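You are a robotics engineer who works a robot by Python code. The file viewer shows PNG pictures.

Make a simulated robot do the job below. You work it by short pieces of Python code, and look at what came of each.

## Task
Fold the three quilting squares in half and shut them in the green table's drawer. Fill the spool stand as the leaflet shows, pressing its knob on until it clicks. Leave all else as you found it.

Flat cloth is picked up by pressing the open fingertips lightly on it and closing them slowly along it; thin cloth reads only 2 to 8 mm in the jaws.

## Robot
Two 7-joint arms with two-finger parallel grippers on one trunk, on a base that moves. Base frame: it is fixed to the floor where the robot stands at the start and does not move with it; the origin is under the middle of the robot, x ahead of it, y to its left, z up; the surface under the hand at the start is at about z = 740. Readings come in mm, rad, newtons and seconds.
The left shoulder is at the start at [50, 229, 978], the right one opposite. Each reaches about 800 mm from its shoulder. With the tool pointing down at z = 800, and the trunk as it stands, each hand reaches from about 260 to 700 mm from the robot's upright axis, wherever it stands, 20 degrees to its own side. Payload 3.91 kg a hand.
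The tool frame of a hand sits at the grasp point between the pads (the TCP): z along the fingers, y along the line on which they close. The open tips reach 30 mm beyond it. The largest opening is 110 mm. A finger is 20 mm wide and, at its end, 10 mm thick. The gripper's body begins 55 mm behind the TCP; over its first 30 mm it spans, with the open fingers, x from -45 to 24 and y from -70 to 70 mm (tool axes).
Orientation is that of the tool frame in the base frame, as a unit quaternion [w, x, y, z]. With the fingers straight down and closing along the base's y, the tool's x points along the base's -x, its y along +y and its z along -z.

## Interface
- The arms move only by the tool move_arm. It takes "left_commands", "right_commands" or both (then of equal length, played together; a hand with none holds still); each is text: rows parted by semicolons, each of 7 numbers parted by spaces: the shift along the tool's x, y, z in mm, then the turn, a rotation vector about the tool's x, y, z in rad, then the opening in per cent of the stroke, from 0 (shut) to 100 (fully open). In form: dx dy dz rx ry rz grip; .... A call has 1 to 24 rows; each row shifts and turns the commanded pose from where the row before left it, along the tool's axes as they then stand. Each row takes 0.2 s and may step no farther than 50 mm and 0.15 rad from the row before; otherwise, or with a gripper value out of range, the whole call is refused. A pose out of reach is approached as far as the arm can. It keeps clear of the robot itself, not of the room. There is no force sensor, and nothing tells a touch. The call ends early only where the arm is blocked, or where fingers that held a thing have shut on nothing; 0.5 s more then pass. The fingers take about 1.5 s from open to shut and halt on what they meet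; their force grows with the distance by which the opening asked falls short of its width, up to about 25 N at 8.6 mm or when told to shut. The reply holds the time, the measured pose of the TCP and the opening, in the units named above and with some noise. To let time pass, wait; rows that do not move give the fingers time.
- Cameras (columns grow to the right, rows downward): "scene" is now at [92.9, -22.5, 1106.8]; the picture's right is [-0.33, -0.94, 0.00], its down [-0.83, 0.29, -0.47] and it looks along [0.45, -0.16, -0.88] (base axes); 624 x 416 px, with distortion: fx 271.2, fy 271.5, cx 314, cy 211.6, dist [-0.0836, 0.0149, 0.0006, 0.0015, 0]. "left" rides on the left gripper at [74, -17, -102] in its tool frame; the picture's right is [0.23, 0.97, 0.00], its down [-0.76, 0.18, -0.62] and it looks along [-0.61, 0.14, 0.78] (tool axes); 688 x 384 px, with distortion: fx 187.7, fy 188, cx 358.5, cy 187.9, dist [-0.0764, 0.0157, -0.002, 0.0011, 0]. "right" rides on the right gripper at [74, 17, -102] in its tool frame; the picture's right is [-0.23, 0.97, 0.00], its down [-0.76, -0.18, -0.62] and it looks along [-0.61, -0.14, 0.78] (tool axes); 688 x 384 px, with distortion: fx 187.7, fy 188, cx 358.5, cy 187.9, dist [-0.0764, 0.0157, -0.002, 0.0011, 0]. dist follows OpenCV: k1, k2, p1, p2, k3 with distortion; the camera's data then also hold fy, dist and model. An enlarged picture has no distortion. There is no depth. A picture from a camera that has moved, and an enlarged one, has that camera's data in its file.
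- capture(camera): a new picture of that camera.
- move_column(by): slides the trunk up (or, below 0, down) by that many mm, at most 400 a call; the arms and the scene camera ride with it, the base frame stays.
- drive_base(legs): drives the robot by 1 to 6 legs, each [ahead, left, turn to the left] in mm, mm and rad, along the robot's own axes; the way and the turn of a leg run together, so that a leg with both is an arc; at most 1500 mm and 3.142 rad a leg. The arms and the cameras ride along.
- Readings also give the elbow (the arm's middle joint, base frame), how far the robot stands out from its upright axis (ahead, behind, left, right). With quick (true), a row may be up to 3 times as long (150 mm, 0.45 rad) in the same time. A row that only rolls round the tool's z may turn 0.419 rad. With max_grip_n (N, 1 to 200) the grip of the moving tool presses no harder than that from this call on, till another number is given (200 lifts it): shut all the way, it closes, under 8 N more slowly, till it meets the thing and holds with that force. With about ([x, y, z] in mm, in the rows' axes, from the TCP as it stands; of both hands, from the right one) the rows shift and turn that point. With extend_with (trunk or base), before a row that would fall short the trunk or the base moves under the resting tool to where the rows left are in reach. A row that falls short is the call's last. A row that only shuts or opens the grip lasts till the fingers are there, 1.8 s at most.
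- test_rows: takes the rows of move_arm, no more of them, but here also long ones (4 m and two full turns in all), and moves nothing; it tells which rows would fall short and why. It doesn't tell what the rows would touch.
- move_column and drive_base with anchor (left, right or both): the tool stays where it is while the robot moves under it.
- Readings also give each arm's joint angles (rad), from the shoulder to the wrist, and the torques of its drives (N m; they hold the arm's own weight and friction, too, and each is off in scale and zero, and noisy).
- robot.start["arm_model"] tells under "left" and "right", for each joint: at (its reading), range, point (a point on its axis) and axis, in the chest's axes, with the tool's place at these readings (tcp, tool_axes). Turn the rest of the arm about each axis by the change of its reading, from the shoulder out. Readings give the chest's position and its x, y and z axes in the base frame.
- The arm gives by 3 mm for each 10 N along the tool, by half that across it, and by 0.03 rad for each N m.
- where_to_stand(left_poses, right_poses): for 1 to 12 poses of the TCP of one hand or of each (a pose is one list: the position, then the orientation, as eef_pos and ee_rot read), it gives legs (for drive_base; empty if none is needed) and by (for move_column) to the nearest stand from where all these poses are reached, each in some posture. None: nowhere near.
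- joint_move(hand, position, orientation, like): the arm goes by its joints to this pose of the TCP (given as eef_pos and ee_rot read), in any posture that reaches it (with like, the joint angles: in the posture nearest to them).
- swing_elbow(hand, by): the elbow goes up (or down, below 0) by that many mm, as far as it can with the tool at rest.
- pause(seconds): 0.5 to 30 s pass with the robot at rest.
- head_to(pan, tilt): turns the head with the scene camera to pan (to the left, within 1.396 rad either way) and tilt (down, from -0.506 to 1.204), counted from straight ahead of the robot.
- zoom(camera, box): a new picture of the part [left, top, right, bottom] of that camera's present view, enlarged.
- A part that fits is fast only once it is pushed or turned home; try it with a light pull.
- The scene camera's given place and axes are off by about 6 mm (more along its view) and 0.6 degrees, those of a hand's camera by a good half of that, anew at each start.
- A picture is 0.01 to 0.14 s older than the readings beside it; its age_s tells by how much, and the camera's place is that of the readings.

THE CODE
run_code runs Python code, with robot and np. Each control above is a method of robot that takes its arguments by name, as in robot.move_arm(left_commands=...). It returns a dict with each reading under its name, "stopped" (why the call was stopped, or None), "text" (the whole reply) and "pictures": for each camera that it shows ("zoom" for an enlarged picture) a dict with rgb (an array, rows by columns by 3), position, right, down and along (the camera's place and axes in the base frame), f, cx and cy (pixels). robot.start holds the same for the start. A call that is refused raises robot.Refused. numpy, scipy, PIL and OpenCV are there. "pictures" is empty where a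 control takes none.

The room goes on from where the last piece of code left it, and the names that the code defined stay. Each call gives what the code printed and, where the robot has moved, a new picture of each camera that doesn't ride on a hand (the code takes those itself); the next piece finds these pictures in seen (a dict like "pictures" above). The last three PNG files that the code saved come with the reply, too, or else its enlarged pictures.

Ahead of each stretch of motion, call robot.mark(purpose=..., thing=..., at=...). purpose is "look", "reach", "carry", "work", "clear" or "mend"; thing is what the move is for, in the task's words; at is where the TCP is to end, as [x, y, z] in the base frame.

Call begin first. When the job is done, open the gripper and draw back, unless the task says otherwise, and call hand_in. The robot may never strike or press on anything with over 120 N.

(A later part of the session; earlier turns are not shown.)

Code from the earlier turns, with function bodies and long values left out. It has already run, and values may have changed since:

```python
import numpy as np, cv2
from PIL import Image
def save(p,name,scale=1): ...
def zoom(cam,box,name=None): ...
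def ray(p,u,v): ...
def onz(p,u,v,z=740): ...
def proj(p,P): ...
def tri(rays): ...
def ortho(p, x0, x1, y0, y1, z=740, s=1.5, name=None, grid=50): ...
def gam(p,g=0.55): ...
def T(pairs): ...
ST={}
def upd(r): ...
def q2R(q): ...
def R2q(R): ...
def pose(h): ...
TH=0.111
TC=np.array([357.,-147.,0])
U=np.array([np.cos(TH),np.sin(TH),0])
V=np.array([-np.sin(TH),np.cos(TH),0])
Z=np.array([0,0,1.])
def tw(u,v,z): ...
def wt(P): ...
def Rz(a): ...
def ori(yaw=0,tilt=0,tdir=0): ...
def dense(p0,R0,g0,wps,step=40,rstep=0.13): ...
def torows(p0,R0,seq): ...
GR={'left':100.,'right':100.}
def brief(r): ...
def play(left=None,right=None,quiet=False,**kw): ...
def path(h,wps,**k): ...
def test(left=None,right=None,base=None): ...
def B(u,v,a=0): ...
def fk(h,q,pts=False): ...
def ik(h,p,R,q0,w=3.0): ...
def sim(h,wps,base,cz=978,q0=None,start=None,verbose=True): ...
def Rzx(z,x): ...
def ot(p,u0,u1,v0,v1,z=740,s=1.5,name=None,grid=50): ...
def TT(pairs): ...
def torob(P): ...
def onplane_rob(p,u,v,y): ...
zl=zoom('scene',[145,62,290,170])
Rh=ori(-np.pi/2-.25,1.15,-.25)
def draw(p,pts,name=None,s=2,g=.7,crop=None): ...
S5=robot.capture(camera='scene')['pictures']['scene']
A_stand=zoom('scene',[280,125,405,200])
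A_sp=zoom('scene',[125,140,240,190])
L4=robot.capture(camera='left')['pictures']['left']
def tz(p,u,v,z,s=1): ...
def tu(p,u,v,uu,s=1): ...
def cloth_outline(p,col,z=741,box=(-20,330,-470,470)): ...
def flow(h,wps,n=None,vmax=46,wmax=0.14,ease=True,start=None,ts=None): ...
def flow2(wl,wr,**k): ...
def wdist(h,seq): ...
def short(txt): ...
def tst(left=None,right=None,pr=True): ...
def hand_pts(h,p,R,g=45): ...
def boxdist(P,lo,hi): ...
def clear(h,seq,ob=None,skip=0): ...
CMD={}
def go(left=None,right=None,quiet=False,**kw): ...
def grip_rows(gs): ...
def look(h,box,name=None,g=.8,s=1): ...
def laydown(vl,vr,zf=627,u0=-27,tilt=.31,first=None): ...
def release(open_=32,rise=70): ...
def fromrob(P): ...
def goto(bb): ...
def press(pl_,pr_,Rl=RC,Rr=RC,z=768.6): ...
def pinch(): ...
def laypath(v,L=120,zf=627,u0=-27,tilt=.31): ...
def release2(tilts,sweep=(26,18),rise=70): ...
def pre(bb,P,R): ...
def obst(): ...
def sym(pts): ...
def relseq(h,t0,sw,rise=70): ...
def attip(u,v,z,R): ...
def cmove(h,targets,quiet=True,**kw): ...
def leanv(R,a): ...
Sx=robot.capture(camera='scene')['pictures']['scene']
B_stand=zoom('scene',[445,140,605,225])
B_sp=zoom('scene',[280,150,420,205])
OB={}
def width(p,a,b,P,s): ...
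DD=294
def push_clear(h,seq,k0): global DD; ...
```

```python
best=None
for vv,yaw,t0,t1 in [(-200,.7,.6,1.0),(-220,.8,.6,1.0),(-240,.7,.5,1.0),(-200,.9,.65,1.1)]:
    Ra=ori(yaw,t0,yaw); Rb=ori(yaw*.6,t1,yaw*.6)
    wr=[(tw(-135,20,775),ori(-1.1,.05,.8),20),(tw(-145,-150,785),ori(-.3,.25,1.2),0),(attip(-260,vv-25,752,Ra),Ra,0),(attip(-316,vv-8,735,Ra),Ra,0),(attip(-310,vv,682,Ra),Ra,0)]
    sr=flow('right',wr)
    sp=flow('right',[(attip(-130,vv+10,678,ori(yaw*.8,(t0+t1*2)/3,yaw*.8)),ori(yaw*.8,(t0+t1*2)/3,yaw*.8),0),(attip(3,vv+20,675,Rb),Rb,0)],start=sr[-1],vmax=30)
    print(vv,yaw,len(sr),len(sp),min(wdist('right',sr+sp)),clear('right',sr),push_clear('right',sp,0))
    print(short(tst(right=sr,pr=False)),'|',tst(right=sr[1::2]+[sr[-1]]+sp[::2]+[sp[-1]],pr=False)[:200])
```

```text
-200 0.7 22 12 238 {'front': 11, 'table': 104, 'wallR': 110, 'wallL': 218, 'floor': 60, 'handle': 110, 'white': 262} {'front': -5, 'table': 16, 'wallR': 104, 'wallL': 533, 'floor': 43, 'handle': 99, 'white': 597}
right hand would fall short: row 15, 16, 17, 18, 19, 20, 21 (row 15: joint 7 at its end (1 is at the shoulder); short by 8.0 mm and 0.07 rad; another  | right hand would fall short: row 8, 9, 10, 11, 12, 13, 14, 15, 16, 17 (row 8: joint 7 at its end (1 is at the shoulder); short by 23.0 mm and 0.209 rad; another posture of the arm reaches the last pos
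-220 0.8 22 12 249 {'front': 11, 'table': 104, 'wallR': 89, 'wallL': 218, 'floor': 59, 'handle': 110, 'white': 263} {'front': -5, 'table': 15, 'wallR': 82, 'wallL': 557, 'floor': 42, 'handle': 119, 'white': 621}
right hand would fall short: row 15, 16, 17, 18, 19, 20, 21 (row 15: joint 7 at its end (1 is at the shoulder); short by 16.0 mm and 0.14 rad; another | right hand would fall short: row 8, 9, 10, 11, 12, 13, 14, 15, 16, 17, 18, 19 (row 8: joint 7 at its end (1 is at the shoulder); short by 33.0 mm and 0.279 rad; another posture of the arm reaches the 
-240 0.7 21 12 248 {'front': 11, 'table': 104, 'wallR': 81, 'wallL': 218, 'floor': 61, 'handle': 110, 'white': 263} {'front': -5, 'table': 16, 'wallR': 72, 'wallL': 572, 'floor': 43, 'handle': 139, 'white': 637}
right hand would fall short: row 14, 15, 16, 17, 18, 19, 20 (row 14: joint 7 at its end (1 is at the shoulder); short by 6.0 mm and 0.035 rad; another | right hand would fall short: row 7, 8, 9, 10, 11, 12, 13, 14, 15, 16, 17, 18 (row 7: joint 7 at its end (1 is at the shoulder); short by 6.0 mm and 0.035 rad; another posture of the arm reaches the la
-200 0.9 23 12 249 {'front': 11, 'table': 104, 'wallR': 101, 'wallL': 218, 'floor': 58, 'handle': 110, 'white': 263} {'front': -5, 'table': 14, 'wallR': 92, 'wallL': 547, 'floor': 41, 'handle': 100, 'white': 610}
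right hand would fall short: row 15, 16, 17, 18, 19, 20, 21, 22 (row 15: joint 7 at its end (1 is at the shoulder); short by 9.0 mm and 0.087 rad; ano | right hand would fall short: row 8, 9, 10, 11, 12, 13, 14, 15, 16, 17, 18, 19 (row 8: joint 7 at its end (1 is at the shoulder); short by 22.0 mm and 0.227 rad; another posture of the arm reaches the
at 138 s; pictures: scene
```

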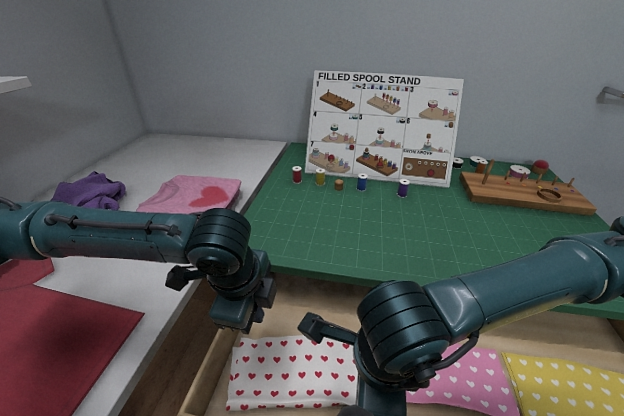

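```python
for vv,ya,da,t0,yb,db,t1 in [(-200,-.8,.9,.6,-.5,.5,1.05),(-200,-.4,.9,.6,0,.5,1.0),(-210,-.9,.8,.6,-1.1,.45,1.15),(-220,-.2,.9,.6,.3,.5,1.0)]:
    Ra=ori(ya,t0,da); Rb=ori(yb,t1,db); Rm=ori((ya+2*yb)/3,(t0+2*t1)/3,(da+2*db)/3)
    wr=[(tw(-135,20,775),ori(-1.3,.05,.8),20),(tw(-145,-150,785),ori(ya-.15,.25,1.2),0),(attip(-260,vv-25,752,Ra),Ra,0),(attip(-318,vv-8,735,Ra),Ra,0),(attip(-310,vv,682,Ra),Ra,0)]
    sr=flow('right',wr)
    sp=flow('right',[(attip(-130,vv+10,676,Rm),Rm,0),(attip(3,vv+20,672,Rb),Rb,0)],start=sr[-1],vmax=30)
    print(vv,ya,len(sr),len(sp),min(wdist('right',sr+sp)),clear('right',sr),push_clear('right',sp,0))
    print(short(tst(right=sr,pr=False)),'|',tst(right=sr[1::2]+[sr[-1]]+sp[::2]+[sp[-1]],pr=False)[:200])
```

```text
-200 -0.8 14 12 248 {'front': 11, 'table': 104, 'wallR': 100, 'wallL': 220, 'floor': 59, 'handle': 112, 'white': 265} {'front': -5, 'table': 17, 'wallR': 102, 'wallL': 550, 'floor': 40, 'handle': 97, 'white': 600}
every row is in reach | every row is in reach
-200 -0.4 16 12 249 {'front': 13, 'table': 104, 'wallR': 94, 'wallL': 221, 'floor': 58, 'handle': 110, 'white': 267} {'front': -3, 'table': 12, 'wallR': 87, 'wallL': 546, 'floor': 39, 'handle': 99, 'white': 608}
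right hand would fall short: row 15, 16 (row 15: joint 6, 7 at its end (1 is at the shoulder); short by 26.0 mm and 0.0 rad; another posture of the ar | right hand would fall short: row 8, 9, 10, 11, 12, 13, 14, 15, 16 (row 8: joint 6, 7 at its end (1 is at the shoulder); short by 44.0 mm and 0.0 rad; another posture of the arm reaches the last pose; 
-210 -0.9 14 12 249 {'front': 11, 'table': 104, 'wallR': 99, 'wallL': 221, 'floor': 60, 'handle': 112, 'white': 265} {'front': -5, 'table': 22, 'wallR': 108, 'wallL': 545, 'floor': 38, 'handle': 111, 'white': 598}
every row is in reach | every row is in reach
-220 -0.2 18 12 250 {'front': 15, 'table': 105, 'wallR': 75, 'wallL': 221, 'floor': 58, 'handle': 109, 'white': 267} {'front': -3, 'table': 5, 'wallR': 71, 'wallL': 563, 'floor': 39, 'handle': 120, 'white': 628}
right hand would fall short: row 15, 16, 17, 18 (row 15: joint 2, 7 at its end (1 is at the shoulder); short by 34.0 mm and 0.035 rad; another posture | right hand would fall short: row 8, 9, 10, 11, 12, 13, 14, 15, 16, 17 (row 8: joint 2, 7 at its end (1 is at the shoulder); short by 75.0 mm and 0.035 rad; another posture of the arm reaches the last
at 138 s; pictures: scene
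```

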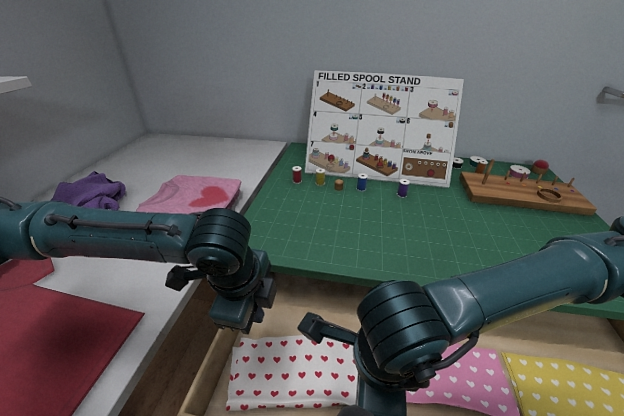

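```python
vv,ya,da,t0,yb,db,t1=(-210,-.9,.8,.6,-1.1,.45,1.15)
Ra=ori(ya,t0,da); Rb=ori(yb,t1,db); Rm=ori((ya+2*yb)/3,(t0+2*t1)/3,(da+2*db)/3)
wr=[(tw(-135,20,775),ori(-1.3,.05,.8),20),(tw(-145,-150,785),ori(ya-.15,.25,1.2),0),(attip(-260,vv-25,754,Ra),Ra,0),(attip(-320,vv-8,737,Ra),Ra,0),(attip(-310,vv,682,Ra),Ra,0)]
wl=[(tw(-95,335,820),ori(-1.3,.1),20),(tw(-30,370,880),ori(-.3),45)]
sl,sr=flow2(wl,wr); t=tst(sl,sr); print(clear('left',sl),clear('right',sr))
if t.startswith('every'):
    robot.mark(purpose="reach",thing="drawer front",at=sr[-1][0].tolist())
    go(sl,sr)
    Fin=zoom('scene',[200,290,624,416]); save(gam(Fin,.8),'z1.png',2)
    ot(robot.capture(camera='scene')['pictures']['scene'],-260,0,-400,400,z=630,s=1.6,name='o1.png',grid=50)
    save(gam(robot.capture(camera='right')['pictures']['right'],.7),'right.png',1.5)
```

```text
right hand would fall short: row 11, 12 (row 11: joint 2, 7 at its end (1 is at the shoulder); short by 3.0 mm and 0.0 rad; another posture of the arm reaches the last pose; with extend_with the robot looks for a place from which the rows are in reach)
{'front': 127, 'table': 77, 'wallR': 681, 'wallL': 54, 'floor': 108, 'handle': 283, 'white': 99} {'front': 11, 'table': 104, 'wallR': 101, 'wallL': 221, 'floor': 60, 'handle': 112, 'white': 266}
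at 138 s; pictures: scene
```

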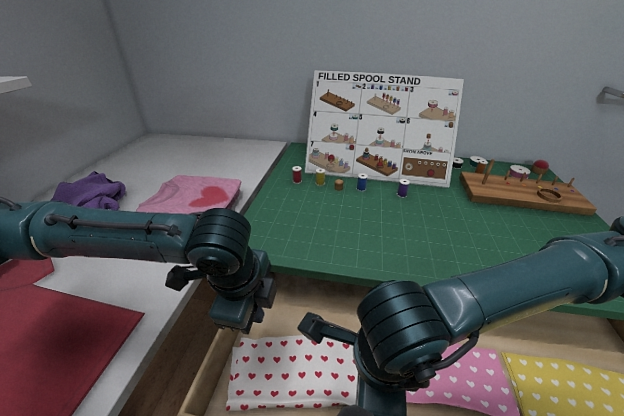

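```python
def simseq(h,seq,every=2):
    b=ST['robot x, y, heading']; q=np.array(ST[h+'_joint angles']); M=Rz(-b[2]); o=np.array([b[0],b[1],ST['chest position'][2]])
    for i,(p,R,g) in enumerate(seq):
        q,e,er=ik(h,M@(p-o),M@R,q)
        if i%every==every-1: P=fk(h,q,True)[2]; print('  ',i+1,q.round(2),'%.0f'%e,P[3].round(),P[5].round())
for vv,ya,da,t0 in [(-200,-1.3,1.35,.65),(-240,-1.2,1.2,.45),(-170,-1.4,1.4,.85)]:
    Ra=ori(ya,t0,da); Rb=ori(-1.2,1.15,.45); Rm=ori(-1.25,.85,.8)
    wr=[(tw(-135,20,775),ori(-1.4,.05,.8),20),(tw(-145,-140,785),ori(ya,.25,1.4),0),(attip(-250,vv-15,754,Ra),Ra,0),(attip(-315,vv-5,737,Ra),Ra,0),(attip(-308,vv,682,Ra),Ra,0)]
    sr=flow('right',wr)
    sp=flow('right',[(attip(-150,vv,676,Rm),Rm,0),(attip(3,vv+10,672,Rb),Rb,0)],start=sr[-1],vmax=30)
    print(vv,ya,len(sr),len(sp),min(wdist('right',sr+sp)),clear('right',sr),push_clear('right',sp,0))
    print(short(tst(right=sr,pr=False)),'|',tst(right=sr[1::2]+[sr[-1]]+sp[::2]+[sp[-1]],pr=False)[:200])
    simseq('right',sr+sp,3)
```

```text
-200 -1.3 14 11 250 {'front': 9, 'table': 105, 'wallR': 102, 'wallL': 219, 'floor': 56, 'handle': 112, 'white': 265} {'front': -6, 'table': 22, 'wallR': 97, 'wallL': 546, 'floor': 37, 'handle': 112, 'white': 600}
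every row is in reach | right hand would fall short: row 14, 15 (row 14: joint 3, 7 at its end (1 is at the shoulder); short by 33.0 mm and 0.105 rad; another posture of the arm reaches the last pose; with extend_with the ro
   3 [ 1.52  0.87 -1.59  2.37 -1.67  1.53 -0.15] 0 [ 264. -454.  -11.] [ 306. -156.  -16.]
   6 [ 1.52  1.5  -1.55  2.41 -1.54  1.4  -0.84] 0 [  92. -537.   -2.] [ 291. -311.   -7.]
   9 [ 1.58  2.08 -1.69  2.25 -1.17  1.28 -1.68] 0 [ -82. -510.   -4.] [ 215. -477.  -30.]
   12 [ 1.59  2.56 -1.81  2.29 -1.08  1.41 -2.13] 0 [-198. -416.   -9.] [  83. -509.  -61.]
   15 [ 1.68  2.5  -2.07  2.23 -1.22  1.24 -2.18] 0 [-184. -430.  -35.] [  93. -503. -124.]
   18 [ 1.89  2.4  -2.2   2.18 -1.26  1.02 -2.2 ] 0 [-154. -450.  -79.] [ 136. -500. -144.]
   21 [ 2.13  2.31 -2.42  2.09 -1.34  0.75 -2.24] 0 [-111. -466. -119.] [ 184. -489. -173.]
   24 [ 1.97  1.87 -2.57  2.02 -0.48  0.08 -3.  ] 13 [ -19. -528.  -47.] [ 237. -467. -193.]
-240 -1.2 14 11 250 {'front': 9, 'table': 104, 'wallR': 92, 'wallL': 221, 'floor': 58, 'handle': 112, 'white': 266} {'front': -6, 'table': 22, 'wallR': 80, 'wallL': 585, 'floor': 37, 'handle': 152, 'white': 640}
every row is in reach | right hand would fall short: row 14, 15 (row 14: joint 3, 7 at its end (1 is at the shoulder); short by 28.0 mm and 0.087 rad; another posture of the arm reaches the last pose; with extend_with the ro
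   3 [ 1.52  0.89 -1.58  2.37 -1.67  1.53 -0.17] 0 [ 260. -458.  -11.] [ 307. -161.  -16.]
   6 [ 1.52  1.55 -1.55  2.4  -1.51  1.37 -1.01] 0 [  75. -539.   -1.] [ 289. -327.   -8.]
   9 [ 1.56  2.09 -1.63  2.26 -1.28  1.32 -1.75] 0 [ -85. -509.    0.] [ 213. -477.  -19.]
   12 [ 1.44  2.57 -1.7   2.31 -1.16  1.29 -2.24] 0 [-197. -414.   30.] [  80. -509.  -37.]
   15 [ 1.53  2.48 -1.96  2.25 -1.29  1.12 -2.27] 0 [-183. -434.    3.] [  88. -508. -104.]
   18 [ 1.77  2.34 -2.12  2.09 -1.16  0.97 -2.33] 0 [-148. -463.  -50.] [ 131. -531. -139.]
   21 [ 2.05  2.24 -2.36  1.95 -1.08  0.78 -2.44] 0 [-103. -481.  -96.] [ 182. -535. -176.]
   24 [ 2.04  1.94 -2.57  1.9  -0.51  0.25 -3.  ] 10 [ -33. -522.  -62.] [ 234. -507. -198.]
-170 -1.4 15 11 250 {'front': 3, 'table': 104, 'wallR': 92, 'wallL': 220, 'floor': 54, 'handle': 96, 'white': 265} {'front': -6, 'table': 22, 'wallR': 91, 'wallL': 517, 'floor': 37, 'handle': 82, 'white': 570}
every row is in reach | every row is in reach
   3 [ 1.52  0.88 -1.59  2.37 -1.67  1.53 -0.17] 0 [ 262. -456.  -11.] [ 307. -158.  -16.]
   6 [ 1.52  1.51 -1.55  2.41 -1.54  1.4  -0.77] 0 [  88. -537.   -1.] [ 291. -315.   -7.]
   9 [ 1.57  1.98 -1.69  2.26 -1.16  1.24 -1.49] 0 [ -56. -521.   -2.] [ 236. -458.  -32.]
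   12 [ 1.63  2.37 -1.89  2.19 -0.9   1.37 -2.  ] 0 [-159. -458.  -18.] [ 128. -522.  -82.]
   15 [ 1.66  2.47 -2.16  2.18 -1.06  1.28 -2.17] 0 [-180. -435.  -32.] [  87. -505. -152.]
   18 [ 1.8   2.41 -2.2   2.23 -1.2   1.04 -2.16] 0 [-162. -448.  -61.] [ 124. -485. -146.]
   21 [ 1.99  2.3  -2.38  2.22 -1.39  0.72 -2.12] 0 [-123. -469.  -93.] [ 169. -463. -162.]
   24 [ 1.91  1.88 -2.57  2.11 -1.17  0.05 -2.31] 1 [ -24. -528.  -44.] [ 222. -441. -195.]
at 138 s; pictures: scene
```

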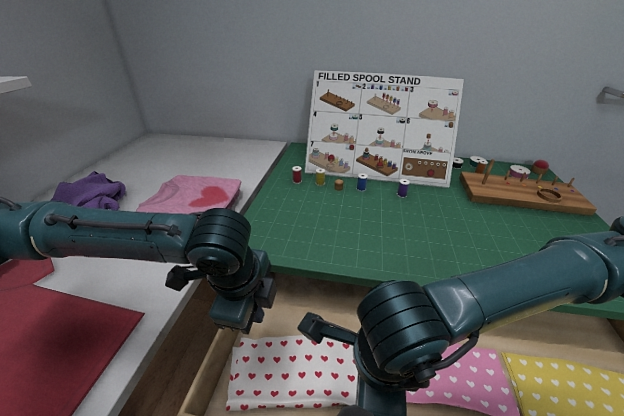

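```python
def rob(x,y,z):
    b=ST['robot x, y, heading']; return Rz(b[2])@np.array([x,y,z],float)+np.array([b[0],b[1],0])
hd=ST['robot x, y, heading'][2]-TH
robot.mark(purpose="reach",thing="drawer handle",at=tw(-345,-2,675).tolist())
wl=[(tw(-95,335,800),ori(-np.pi/2,.25),0),(rob(440,230,825),ori(-np.pi/2+hd,.55,hd),0)]
wr=[(tw(-150,100,810),ori(-1.35,.08),40),(rob(380,-230,870),ori(-.5+hd),60)]
sl,sr=flow2(wl,wr); t=tst(sl,sr); print(clear('left',sl),clear('right',sr))
if t.startswith('every'):
    go(sl,sr,quiet=True)
    W_done=zoom('scene',[200,300,400,416]); save(gam(W_done,.8),'z1.png',1.6)
    leg=goto(B(-700,-265)); print(leg)
    r=upd(robot.drive_base(legs=[leg])); brief(r); print(wt(r['chest position']))
    Fin=zoom('scene',[60,230,420,416]); save(gam(Fin,.8),'z2.png',2)
```

```text
every row is in reach
{'front': 117, 'table': 60, 'wallR': 684, 'wallL': 50, 'floor': 100, 'handle': 278, 'white': 48} {'front': 67, 'table': 102, 'wallR': 338, 'wallL': 218, 'floor': 107, 'handle': 119, 'white': 257}
[-255.35598438181734, -419.96453528504304, -0.076]
t=144.7 stopped=None base=[-306.5, -487.8, 0.118] chest z=979
 left tcp [103.9, -207.5, 825.4] uvz [-258.2  -32.1  825.4] open 0.0 q [ 1.57  1.12 -1.53  2.28  1.07 -1.4  -0.36]
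 right tcp [99.3, -670.9, 868.9] uvz [-314.1 -492.1  868.9] open 67.1 q [ 1.63  1.01 -1.36  2.09 -1.41  1.78 -1.54]
[-695.82110489 -266.6634583   978.6       ]
at 145 s; pictures: scene, z1.png, z2.png
```

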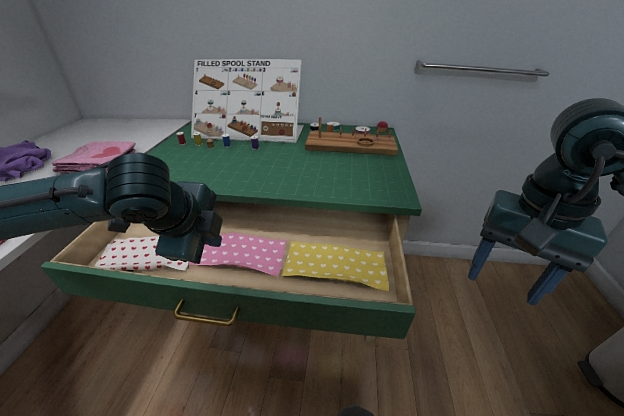

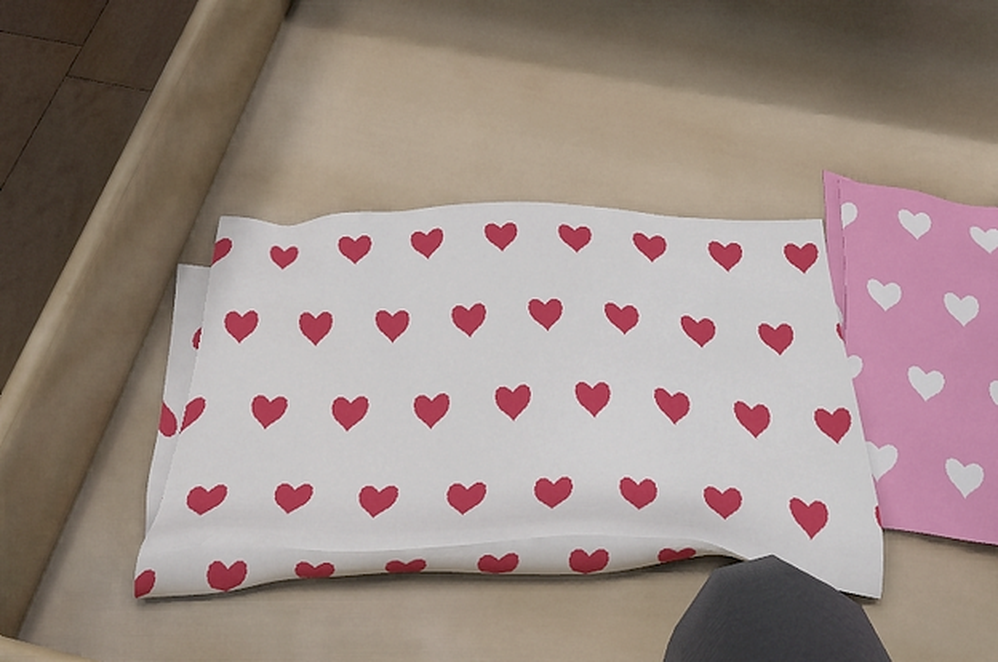

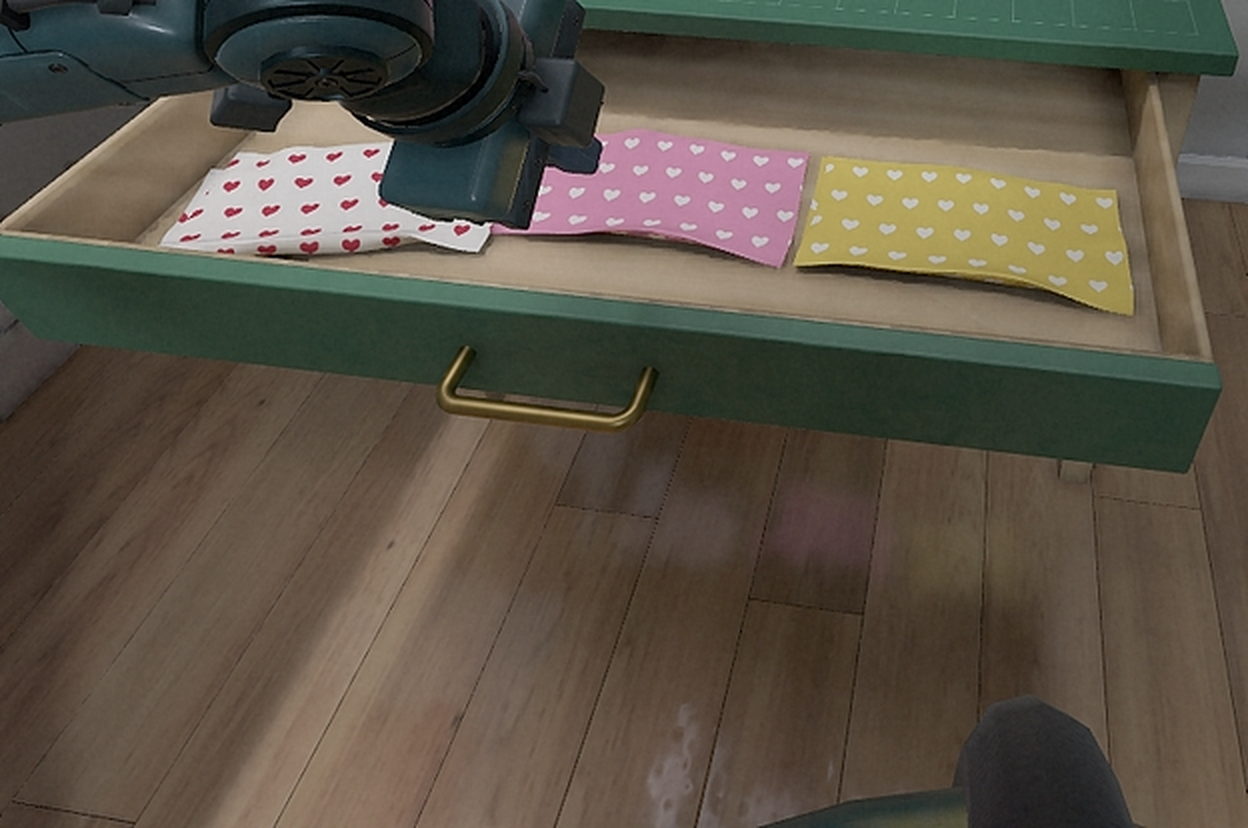

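```python
hb_=tz(Fin,532,414,665,2); print(hb_, tz(Fin,460,403,665,2),tz(Fin,610,424,665,2), tu(Fin,1190,470,0,2), tz(Fin,1222,388,710,2))
DD=-26-hb_[0]; print('out by',DD)
Hc=tw(hb_[0],-2,665.5)
wl=[(tw(-350,20,775),ori(-np.pi/2-.2,1.05,-.2),20),(Hc-Rh[:,2]*62+Z*6,Rh,30),(Hc-Rh[:,2]*42,Rh,30)]
sl=flow('left',wl); print(wdist('left',sl),clear('left',sl)); t=tst(sl)
if t.startswith('every') and clear('left',sl)['front']>10:
    go(sl)
    L3=robot.capture(camera='left')['pictures']['left']
    draw(L3,[tw(hb_[0],v,665.5) for v in(-50,-25,0,25,50)],'left.png',crop=(200,0,560,280),s=3);
```

```text
[-326.9   -3.4  665. ] [-325.7   43.   665. ] [-327.   -52.2  665. ] [   0.  -546.8  103.9] [-286.5 -400.6  710. ]
out by 300.9
[270, 238, 212, 197, 198, 219, 248, 262] {'front': 32, 'table': 248, 'wallR': 360, 'wallL': 294, 'floor': 66, 'handle': 9, 'white': 314}
left hand would fall short: row 3, 4, 5, 6, 7 (row 3: joint 4 at its end (1 is at the shoulder); short by 17.0 mm and 0.087 rad; another posture of the arm reaches the last pose; with extend_with the robot looks for a place from which the rows are in reach)
at 145 s; pictures: scene
```

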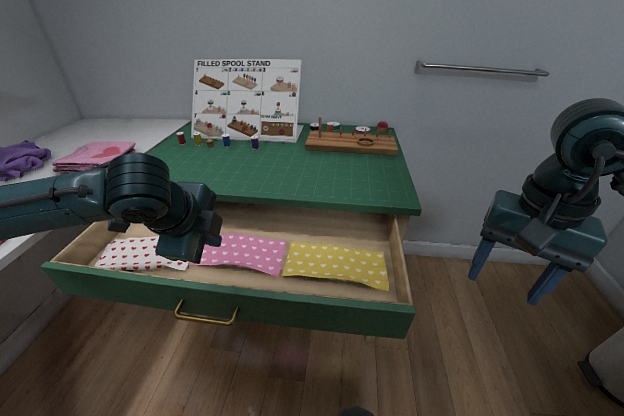

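```python
print('yellow FL',tz(Fin,822,157,629,2),'pink FR',tz(Fin,808,155,629,2))
Rh2=ori(-np.pi/2-.35,1.15,-.35)
wl=[(tw(-300,30,800),ori(-np.pi/2-.3,.85,-.45),10),(tw(-365,55,750),ori(-np.pi/2-.45,1.15,-.5),25),(Hc-Rh2[:,2]*60+Z*6,Rh2,30),(Hc-Rh2[:,2]*42,Rh2,30)]
sl=flow('left',wl); c=clear('left',sl); print(wdist('left',sl),c); t=tst(sl)
if t.startswith('every') and c['front']>10 and c['handle']>3:
    go(sl)
    L3=robot.capture(camera='left')['pictures']['left']
    draw(L3,[tw(hb_[0],v,665.5) for v in(-50,-25,0,25,50)],'left.png',crop=(200,0,560,280),s=3);
```

```text
yellow FL [ -49.9 -122.8  629. ] pink FR [ -49.  -110.2  629. ]
[285, 274, 266, 259, 253, 258, 260, 258, 272] {'front': 31, 'table': 239, 'wallR': 368, 'wallL': 236, 'floor': 65, 'handle': 7, 'white': 258}
every row is in reach
t=150.0 stopped=None base=[-306.6, -488.0, 0.118] chest z=979
 left tcp [-4.7, -176.3, 682.5] uvz [-362.7   10.9  682.5] open 33.1 q [ 0.84  1.54 -1.9   2.35 -1.02 -0.7   0.52]
 right tcp [99.0, -671.2, 869.0] uvz [-314.5 -492.4  869. ] open 67.1 q [ 1.65  1.01 -1.38  2.09 -1.4   1.78 -1.54]
at 150 s; pictures: scene, left.png
```

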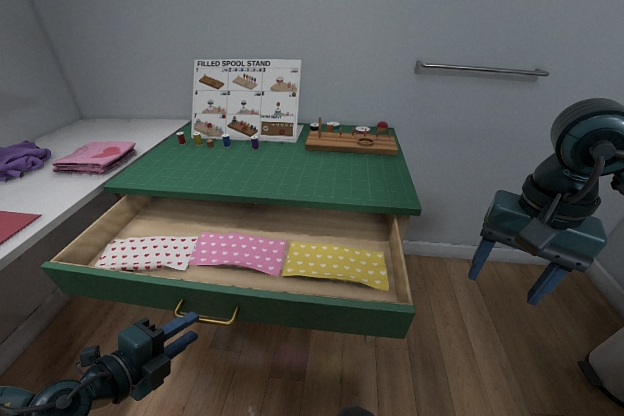

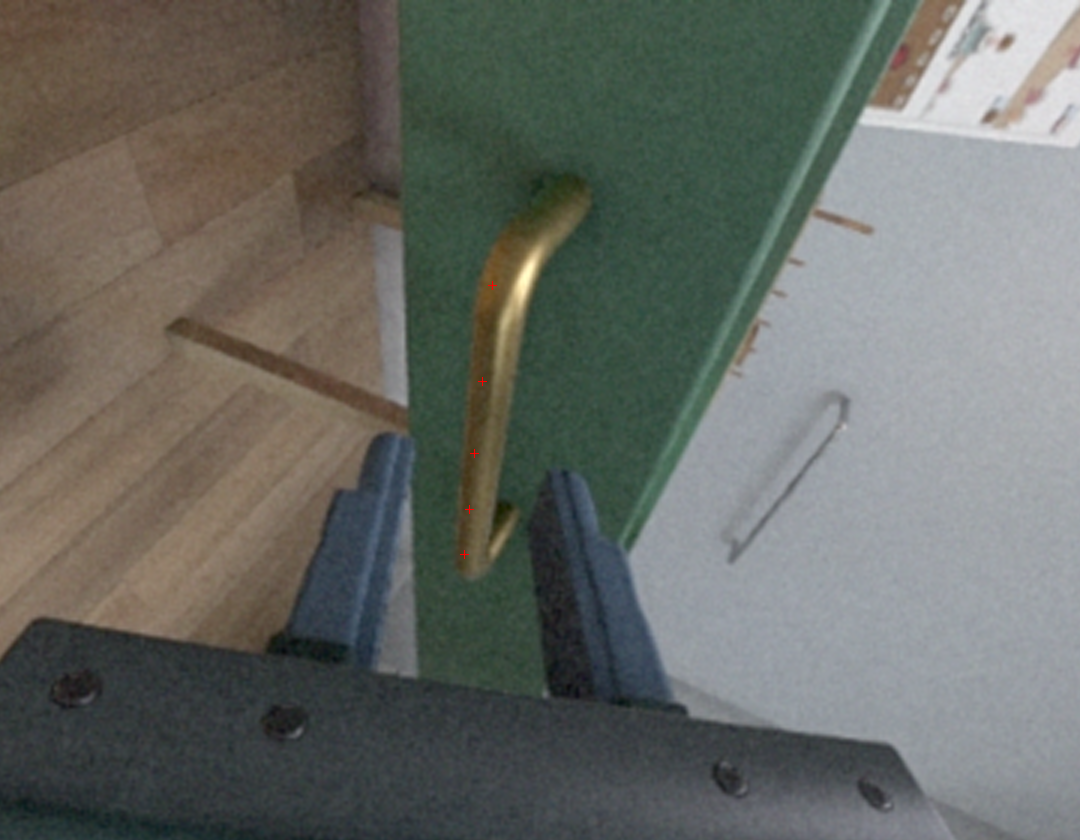

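```python
Hc=tw(-323,-2,666)
go(flow('left',[(Hc-Rh2[:,2]*11,Rh2,26)],vmax=14),quiet=True)
r=upd(robot.move_arm(left_commands=grip_rows([0]))); GR['left']=0; CMD['left']=(CMD['left'][0],Rh2,0); brief(r)
L4b=robot.capture(camera='left')['pictures']['left']; save(gam(L4b,.7),'left.png',1.5)
if 9<r['left_opening']<15:
    p0=CMD['left'][0]; tot=-42-wt(p0)[0]
    robot.mark(purpose="work",thing="push the drawer shut",at=(p0+U*tot).tolist())
    prof=np.cumsum([2,5,9,13,17,20,22,22,22,22,22,22,22,20,17,14,11,8,5,3]); prof=prof/prof[-1]*tot
    seq=[(p0+U*d,Rh2,0) for d in prof]
    if tst(seq).startswith('every'):
        r=cmove('left',seq,quiet=False); print('lag',wt(pose('left')[0])-wt(CMD['left'][0]),r['left_joint torques'])
        look('left',[250,0,688,300],'z1.png',g=.6,s=1.5)
```

```text
t=151.9 stopped=None base=[-306.6, -488.0, 0.118] chest z=978
 left tcp [27.1, -182.6, 670.6] uvz [-331.8    1.2  670.6] open 13.7 q [ 0.86  1.44 -1.86  2.27 -0.92 -0.7   0.5 ]
 right tcp [99.1, -671.1, 869.0] uvz [-314.4 -492.3  869. ] open 67.1 q [ 1.65  1.01 -1.38  2.09 -1.4   1.78 -1.54]
every row is in reach
t=156.2 stopped=None base=[-306.6, -488.0, 0.118] chest z=978
 left tcp [312.8, -149.8, 669.1] uvz [-44.2   2.1 669.1] open 13.7 q [ 1.15  0.83 -1.67  1.31 -0.45 -0.17  0.36]
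 right tcp [99.0, -671.0, 869.1] uvz [-314.5 -492.2  869.1] open 67.1 q [ 1.65  1.01 -1.38  2.09 -1.4   1.78 -1.54]
lag [-2.23814753  0.67053073 -1.39336185] [17.78, -1.77, 8.03, 1.72, -0.39, -0.36, -0.45]
at 156 s; pictures: scene, left.png, z1.png
```

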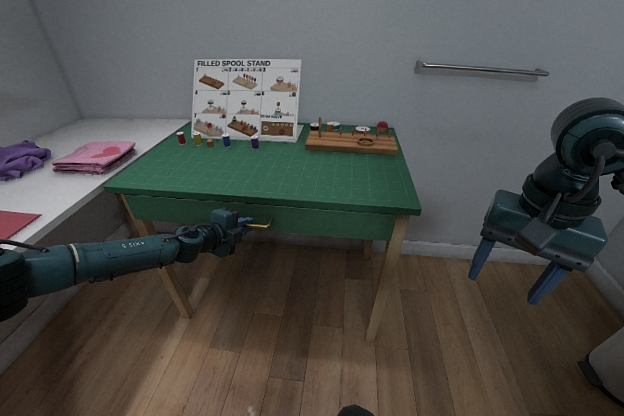

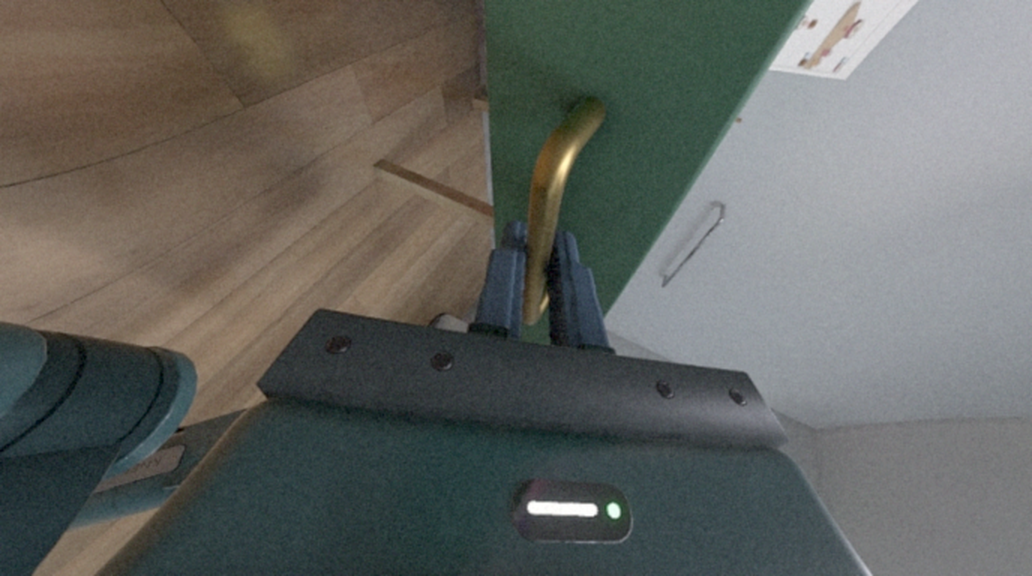

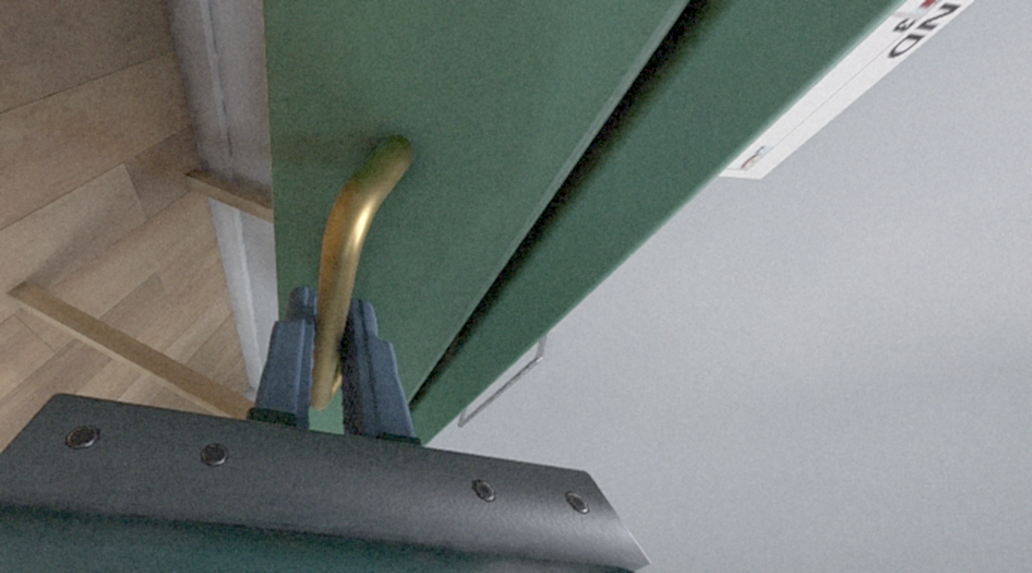

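```python
p0=CMD['left'][0]
r=cmove('left',[(p0+U*d,Rh2,0) for d in(4,8,11,13.5)],quiet=False); print('lag',wt(pose('left')[0])-wt(CMD['left'][0]),r['left_joint torques'])
Lc=robot.capture(camera='left')['pictures']['left']
a=ot(gam(Lc,.5),-80,80,-100,200,z=715,s=3,grid=0)
def frontview(p,u,name=None):
    vs=np.linspace(150,-150,900); zs=np.linspace(760,600,480); Vv,Zz=np.meshgrid(vs,zs)
    P=TC+U*u+Vv.reshape(-1,1)*V+Zz.reshape(-1,1)*Z
    uv=proj(p,P).astype(np.float32); return cv2.remap(gam(p,.5)['rgb'],uv[:,0].reshape(480,900),uv[:,1].reshape(480,900),cv2.INTER_CUBIC)
Image.fromarray(np.vstack([frontview(L4,10),frontview(Lc,10)])).save('o1.png')
```

```text
t=157.3 stopped=None base=[-306.7, -488.0, 0.118] chest z=978
 left tcp [322.4, -148.7, 669.0] uvz [-34.6   2.1 669. ] open 13.7 q [ 1.15  0.8  -1.66  1.26 -0.45 -0.14  0.36]
 right tcp [98.2, -671.1, 869.6] uvz [-315.3 -492.2  869.6] open 67.1 q [ 1.65  1.01 -1.38  2.09 -1.4   1.78 -1.54]
lag [-6.07537821  0.70034799 -1.49336185] [19.29, -1.71, 9.49, -0.31, -0.51, -0.89, -0.47]
at 157 s; pictures: scene, o1.png
```

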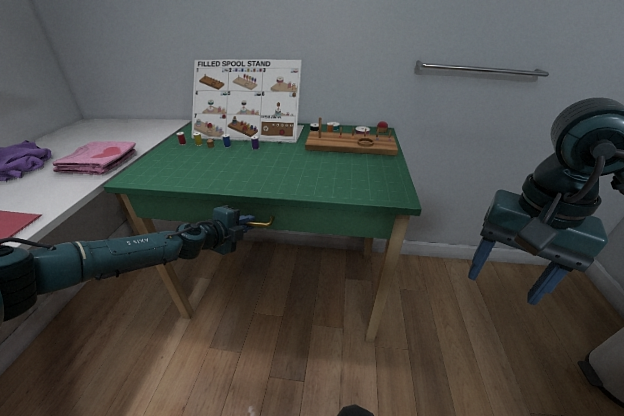

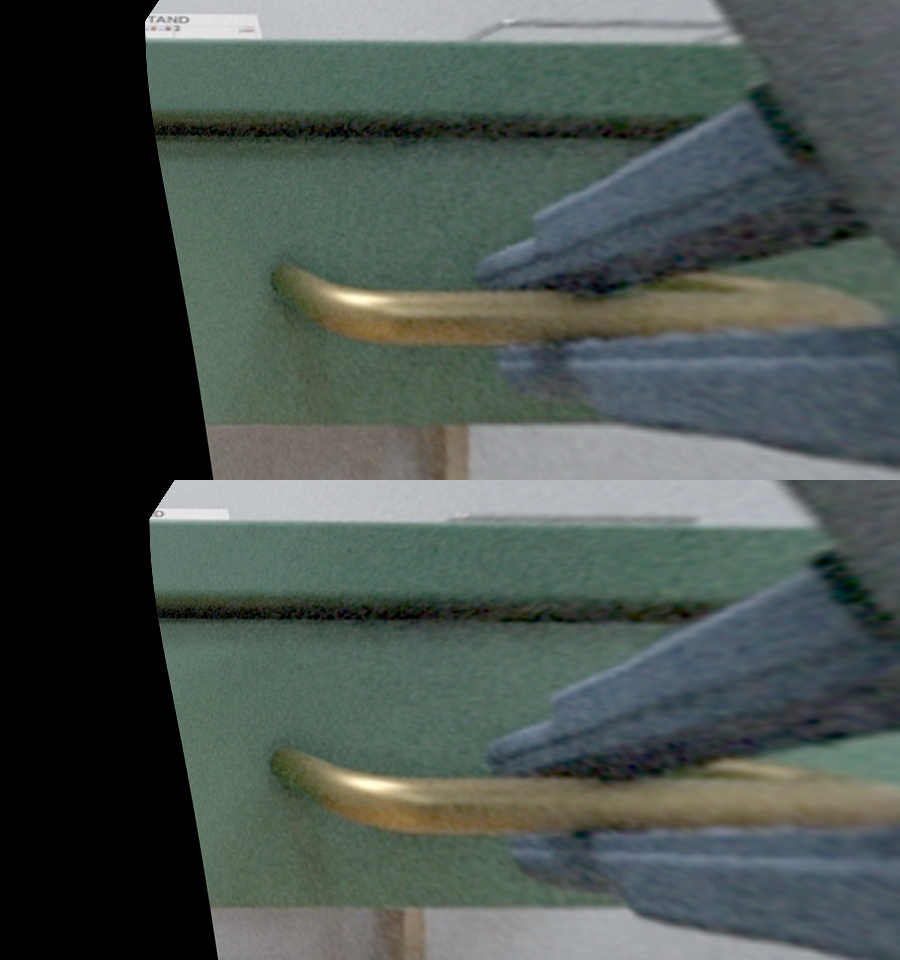

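```python
robot.mark(purpose="clear",thing="drawer handle",at=tw(-120,20,700).tolist())
p0=CMD['left'][0]-U*5
cmove('left',[(p0,Rh2,27),(p0+Z*.05,Rh2,27),(p0,Rh2,27)])
b1=B(-215,-272,-.3)
aL=pre(b1,tw(255,62,875),ori(.2,.1,.2)); print(wt(aL[0]))
sl=flow('left',[(p0-Rh2[:,2]*50,Rh2,30),(tw(-150,70,770),ori(-1.3,.8,-.2),40),(tw(-270,150,855),ori(-.2,.35,.2),45),(aL[0],aL[1],45)],start=CMD['left'])
DD=0; c=clear('left',sl); print(len(sl),wdist('left',sl),c); t=tst(sl)
if t.startswith('every') and c['table']>10:
    cmove('left',sl[:3])
    robot.mark(purpose="reach",thing="purple spool",at=tw(300,69,795).tolist())
    cmove('left',sl[3:])
    leg=goto(b1); print(leg)
    r=upd(robot.drive_base(legs=[leg])); brief(r); print(wt(r['chest position']))
    save(robot.capture(camera='left')['pictures']['left'],'left.png',1.5)
    save(robot.capture(camera='right')['pictures']['right'],'right.png',1.5)
```

```text
[-350.10001777  195.0137053   875.        ]
21 [494, 457, 431, 418, 409, 402, 392, 382, 374, 369, 365, 363, 363, 363, 363, 364, 364, 365, 366, 368, 369] {'front': 31, 'table': 24, 'wallR': 383, 'wallL': 281, 'floor': 65, 'handle': 6, 'white': 246}
every row is in reach
[479.97026263649116, 64.11819679352443, -0.307]
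t=170.2 stopped=stopped in leg 1: the robot was blocked (the scanner: something stands in the base's way); the commanded pose is now the measured one base=[146.0, -440.1, -0.158] chest z=979
 left tcp [567.4, -41.0, 874.9] uvz [220.8  82.  874.9] open 48.8 q [ 2.2   1.61 -1.9   1.97  1.59 -1.79  0.86]
 right tcp [487.4, -725.3, 869.1] uvz [  65.5 -589.2  869.1] open 67.1 q [ 1.65  1.01 -1.38  2.09 -1.4   1.78 -1.54]
[-239.37464504 -267.22851516  978.6       ]
at 170 s; pictures: scene, left.png, right.png
```

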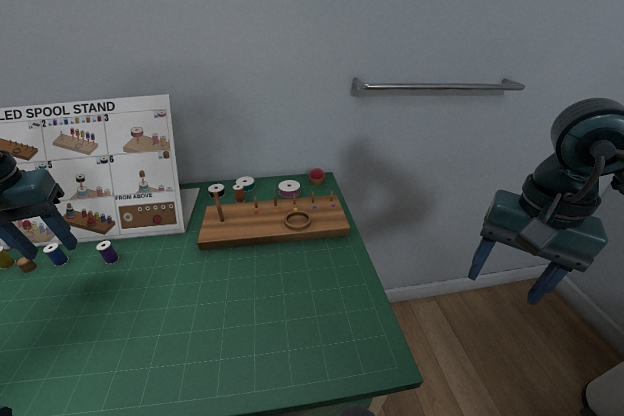

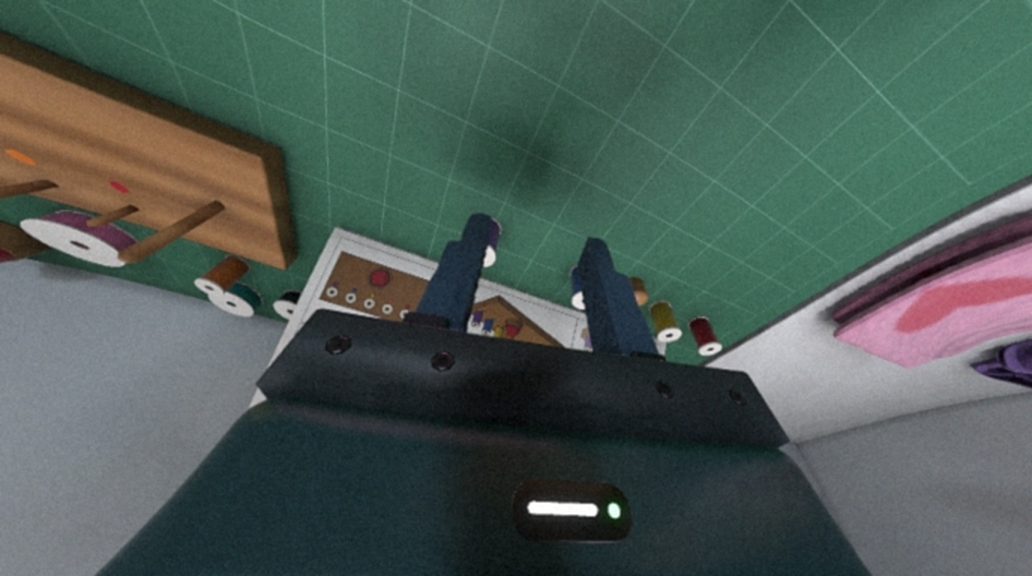

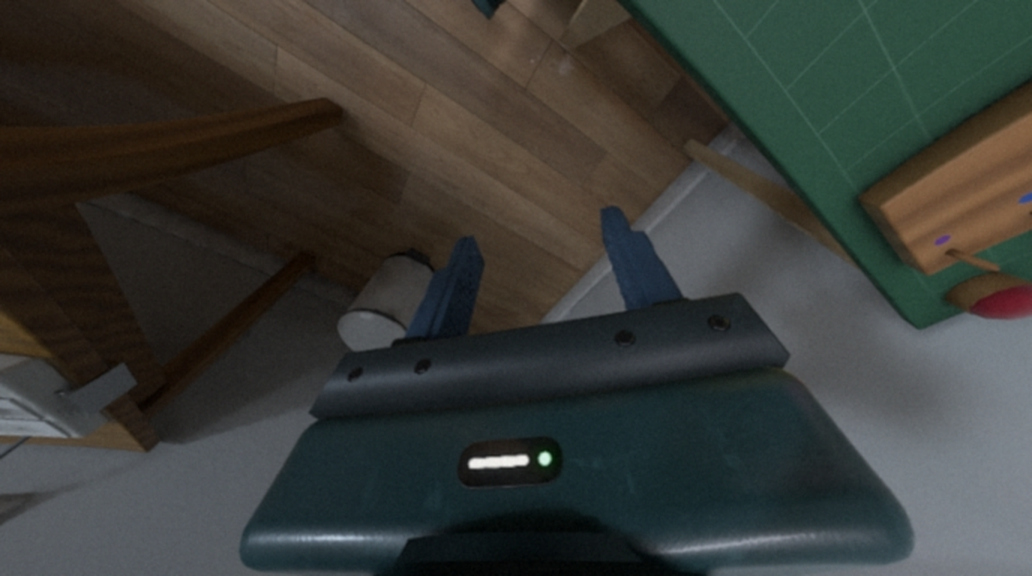

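```python
C_stand=zoom('scene',[190,160,360,260]); save(C_stand,'z2.png',2)
L_a=robot.capture(camera='left')['pictures']['left']
def cyl(u,v,r,z0,z1,n=16):
    a=np.linspace(0,2*np.pi,n,endpoint=False); zs=np.linspace(z0,z1,max(2,int((z1-z0)/5)+1))
    P=[tw(u+r*np.cos(t),v+r*np.sin(t),z) for t in a for z in zs]+[tw(u+r*.5*np.cos(t),v+r*.5*np.sin(t),z1) for t in a]
    return np.array(P)
def grid3(us,vs,zs): return np.array([tw(u,v,z) for u in us for v in vs for z in zs])
PEG={k:np.array([410.+.5*i,-230.3-45.2*i]) for i,k in enumerate(['red','orange','yellow','blue','purple'])}
ENV={'leaf':np.array([tw(358+(z-740)*.595,v,z) for v in np.linspace(-70,354,60) for z in np.linspace(740,1005,45)]+[tw(u,-70,z) for z in np.linspace(740,1005,30) for u in np.linspace(358+(z-740)*.595,550-(z-740)*.13,12)]),
 'wall':grid3([603],np.linspace(-700,0,70),np.linspace(740,1100,37)),
 'board':grid3(np.linspace(303,431,20),np.linspace(-432,-111,50),[766]),
 'tall':cyl(367,-155,5,766,843),'ring':cyl(338,-321,29.5,766,777,32),
 'black':cyl(522,-119,21,741,763),'teal':cyl(547,-195,25,741,763),'pinkreel':cyl(506,-315,30,741,763),'cushion':cyl(555,-396,23.5,741,779),'knob':cyl(299,241,12,741,769)}
for k in PEG:
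    ENV['peg_'+k]=cyl(*PEG[k],3,766,797,6); ENV[k]=cyl(OB[k][0],OB[k][1],13,741,785)
def hboxes(h,g):
    o=g*.55; cy=17 if h=='right' else -17
    bx=[((-45,-68,-110),(24,68,-55)),((-54,-54,-250),(54,54,-110)),((55,cy-24,-135),(102,cy+24,-88)),((20,cy-12,-135),(60,cy+12,-110))]
    for s in(-1,1):
        bx.append(((-10,min(s*o,s*(o+10)),10),(10,max(s*o,s*(o+10)),30))); bx.append(((-11,min(s*o,s*(o+16)),-55),(11,max(s*o,s*(o+16)),10)))
    return bx
def clr(h,seq,skip=(),lim=25,start=None):
    out={}; s0=start or seq[0]
    for p,R,g in dense(s0[0],s0[1],s0[2],seq,step=8,rstep=.05):
        bx=hboxes(h,g)
        for k,P in ENV.items():
            if k in skip: continue
            Q=(P-p)@R
            if np.linalg.norm(Q+[0,0,100],axis=1).min()>220: continue
            d=min(boxdist(Q,lo,hi) for lo,hi in bx)
            if d<lim: out[k]=min(out.get(k,99),round(d))
    return out
def zoom_at(cam,P,half=(57,32),name=None,s=1,g=.85):
    p=robot.capture(camera=cam)['pictures'][cam]; c=proj(p,P).mean(0); H,W=p['rgb'].shape[:2]
    if cam=='scene' and half==(57,32): half=(52,35)
    x0=int(np.clip(c[0]-half[0],0,W-2*half[0])); y0=int(np.clip(c[1]-half[1],0,H-2*half[1]))
    z=zoom(cam,[x0,y0,x0+2*half[0],y0+2*half[1]])
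    if name: draw(z,P,name,s=s,g=g)
    return z
Rp=ori(.25,.3,.25)
sl=flow('left',[(attip(300-8,69-2,815,Rp),Rp,42)],vmax=30)
print(clr('left',sl)); t=tst(sl)
Rq=ori(-.65,.3,-.65)
test(left=[(attip(300,69,763,Rp),Rp),(attip(290,40,850,Rp),Rp),(attip(330,-200,880,Rq),Rq),(attip(412,-411,850,Rq),Rq),(attip(412,-411,788,Rq),Rq)])
if t.startswith('every'):
    go(sl)
    L_b=zoom_at('left',[tw(300,69,785)],half=(86,48),name='z1.png',s=2)
```

```text
{}
every row is in reach
every row is in reach
t=171.4 stopped=None base=[146.0, -440.1, -0.158] chest z=979
 left tcp [632.4, -50.9, 843.1] uvz [284.4  65.  843.1] open 45.6 q [ 2.08  1.51 -1.95  1.93  1.4  -1.5   0.94]
 right tcp [487.4, -725.3, 869.1] uvz [  65.5 -589.2  869.1] open 67.1 q [ 1.65  1.01 -1.38  2.09 -1.4   1.78 -1.54]
at 171 s; pictures: scene, z2.png, z1.png
```

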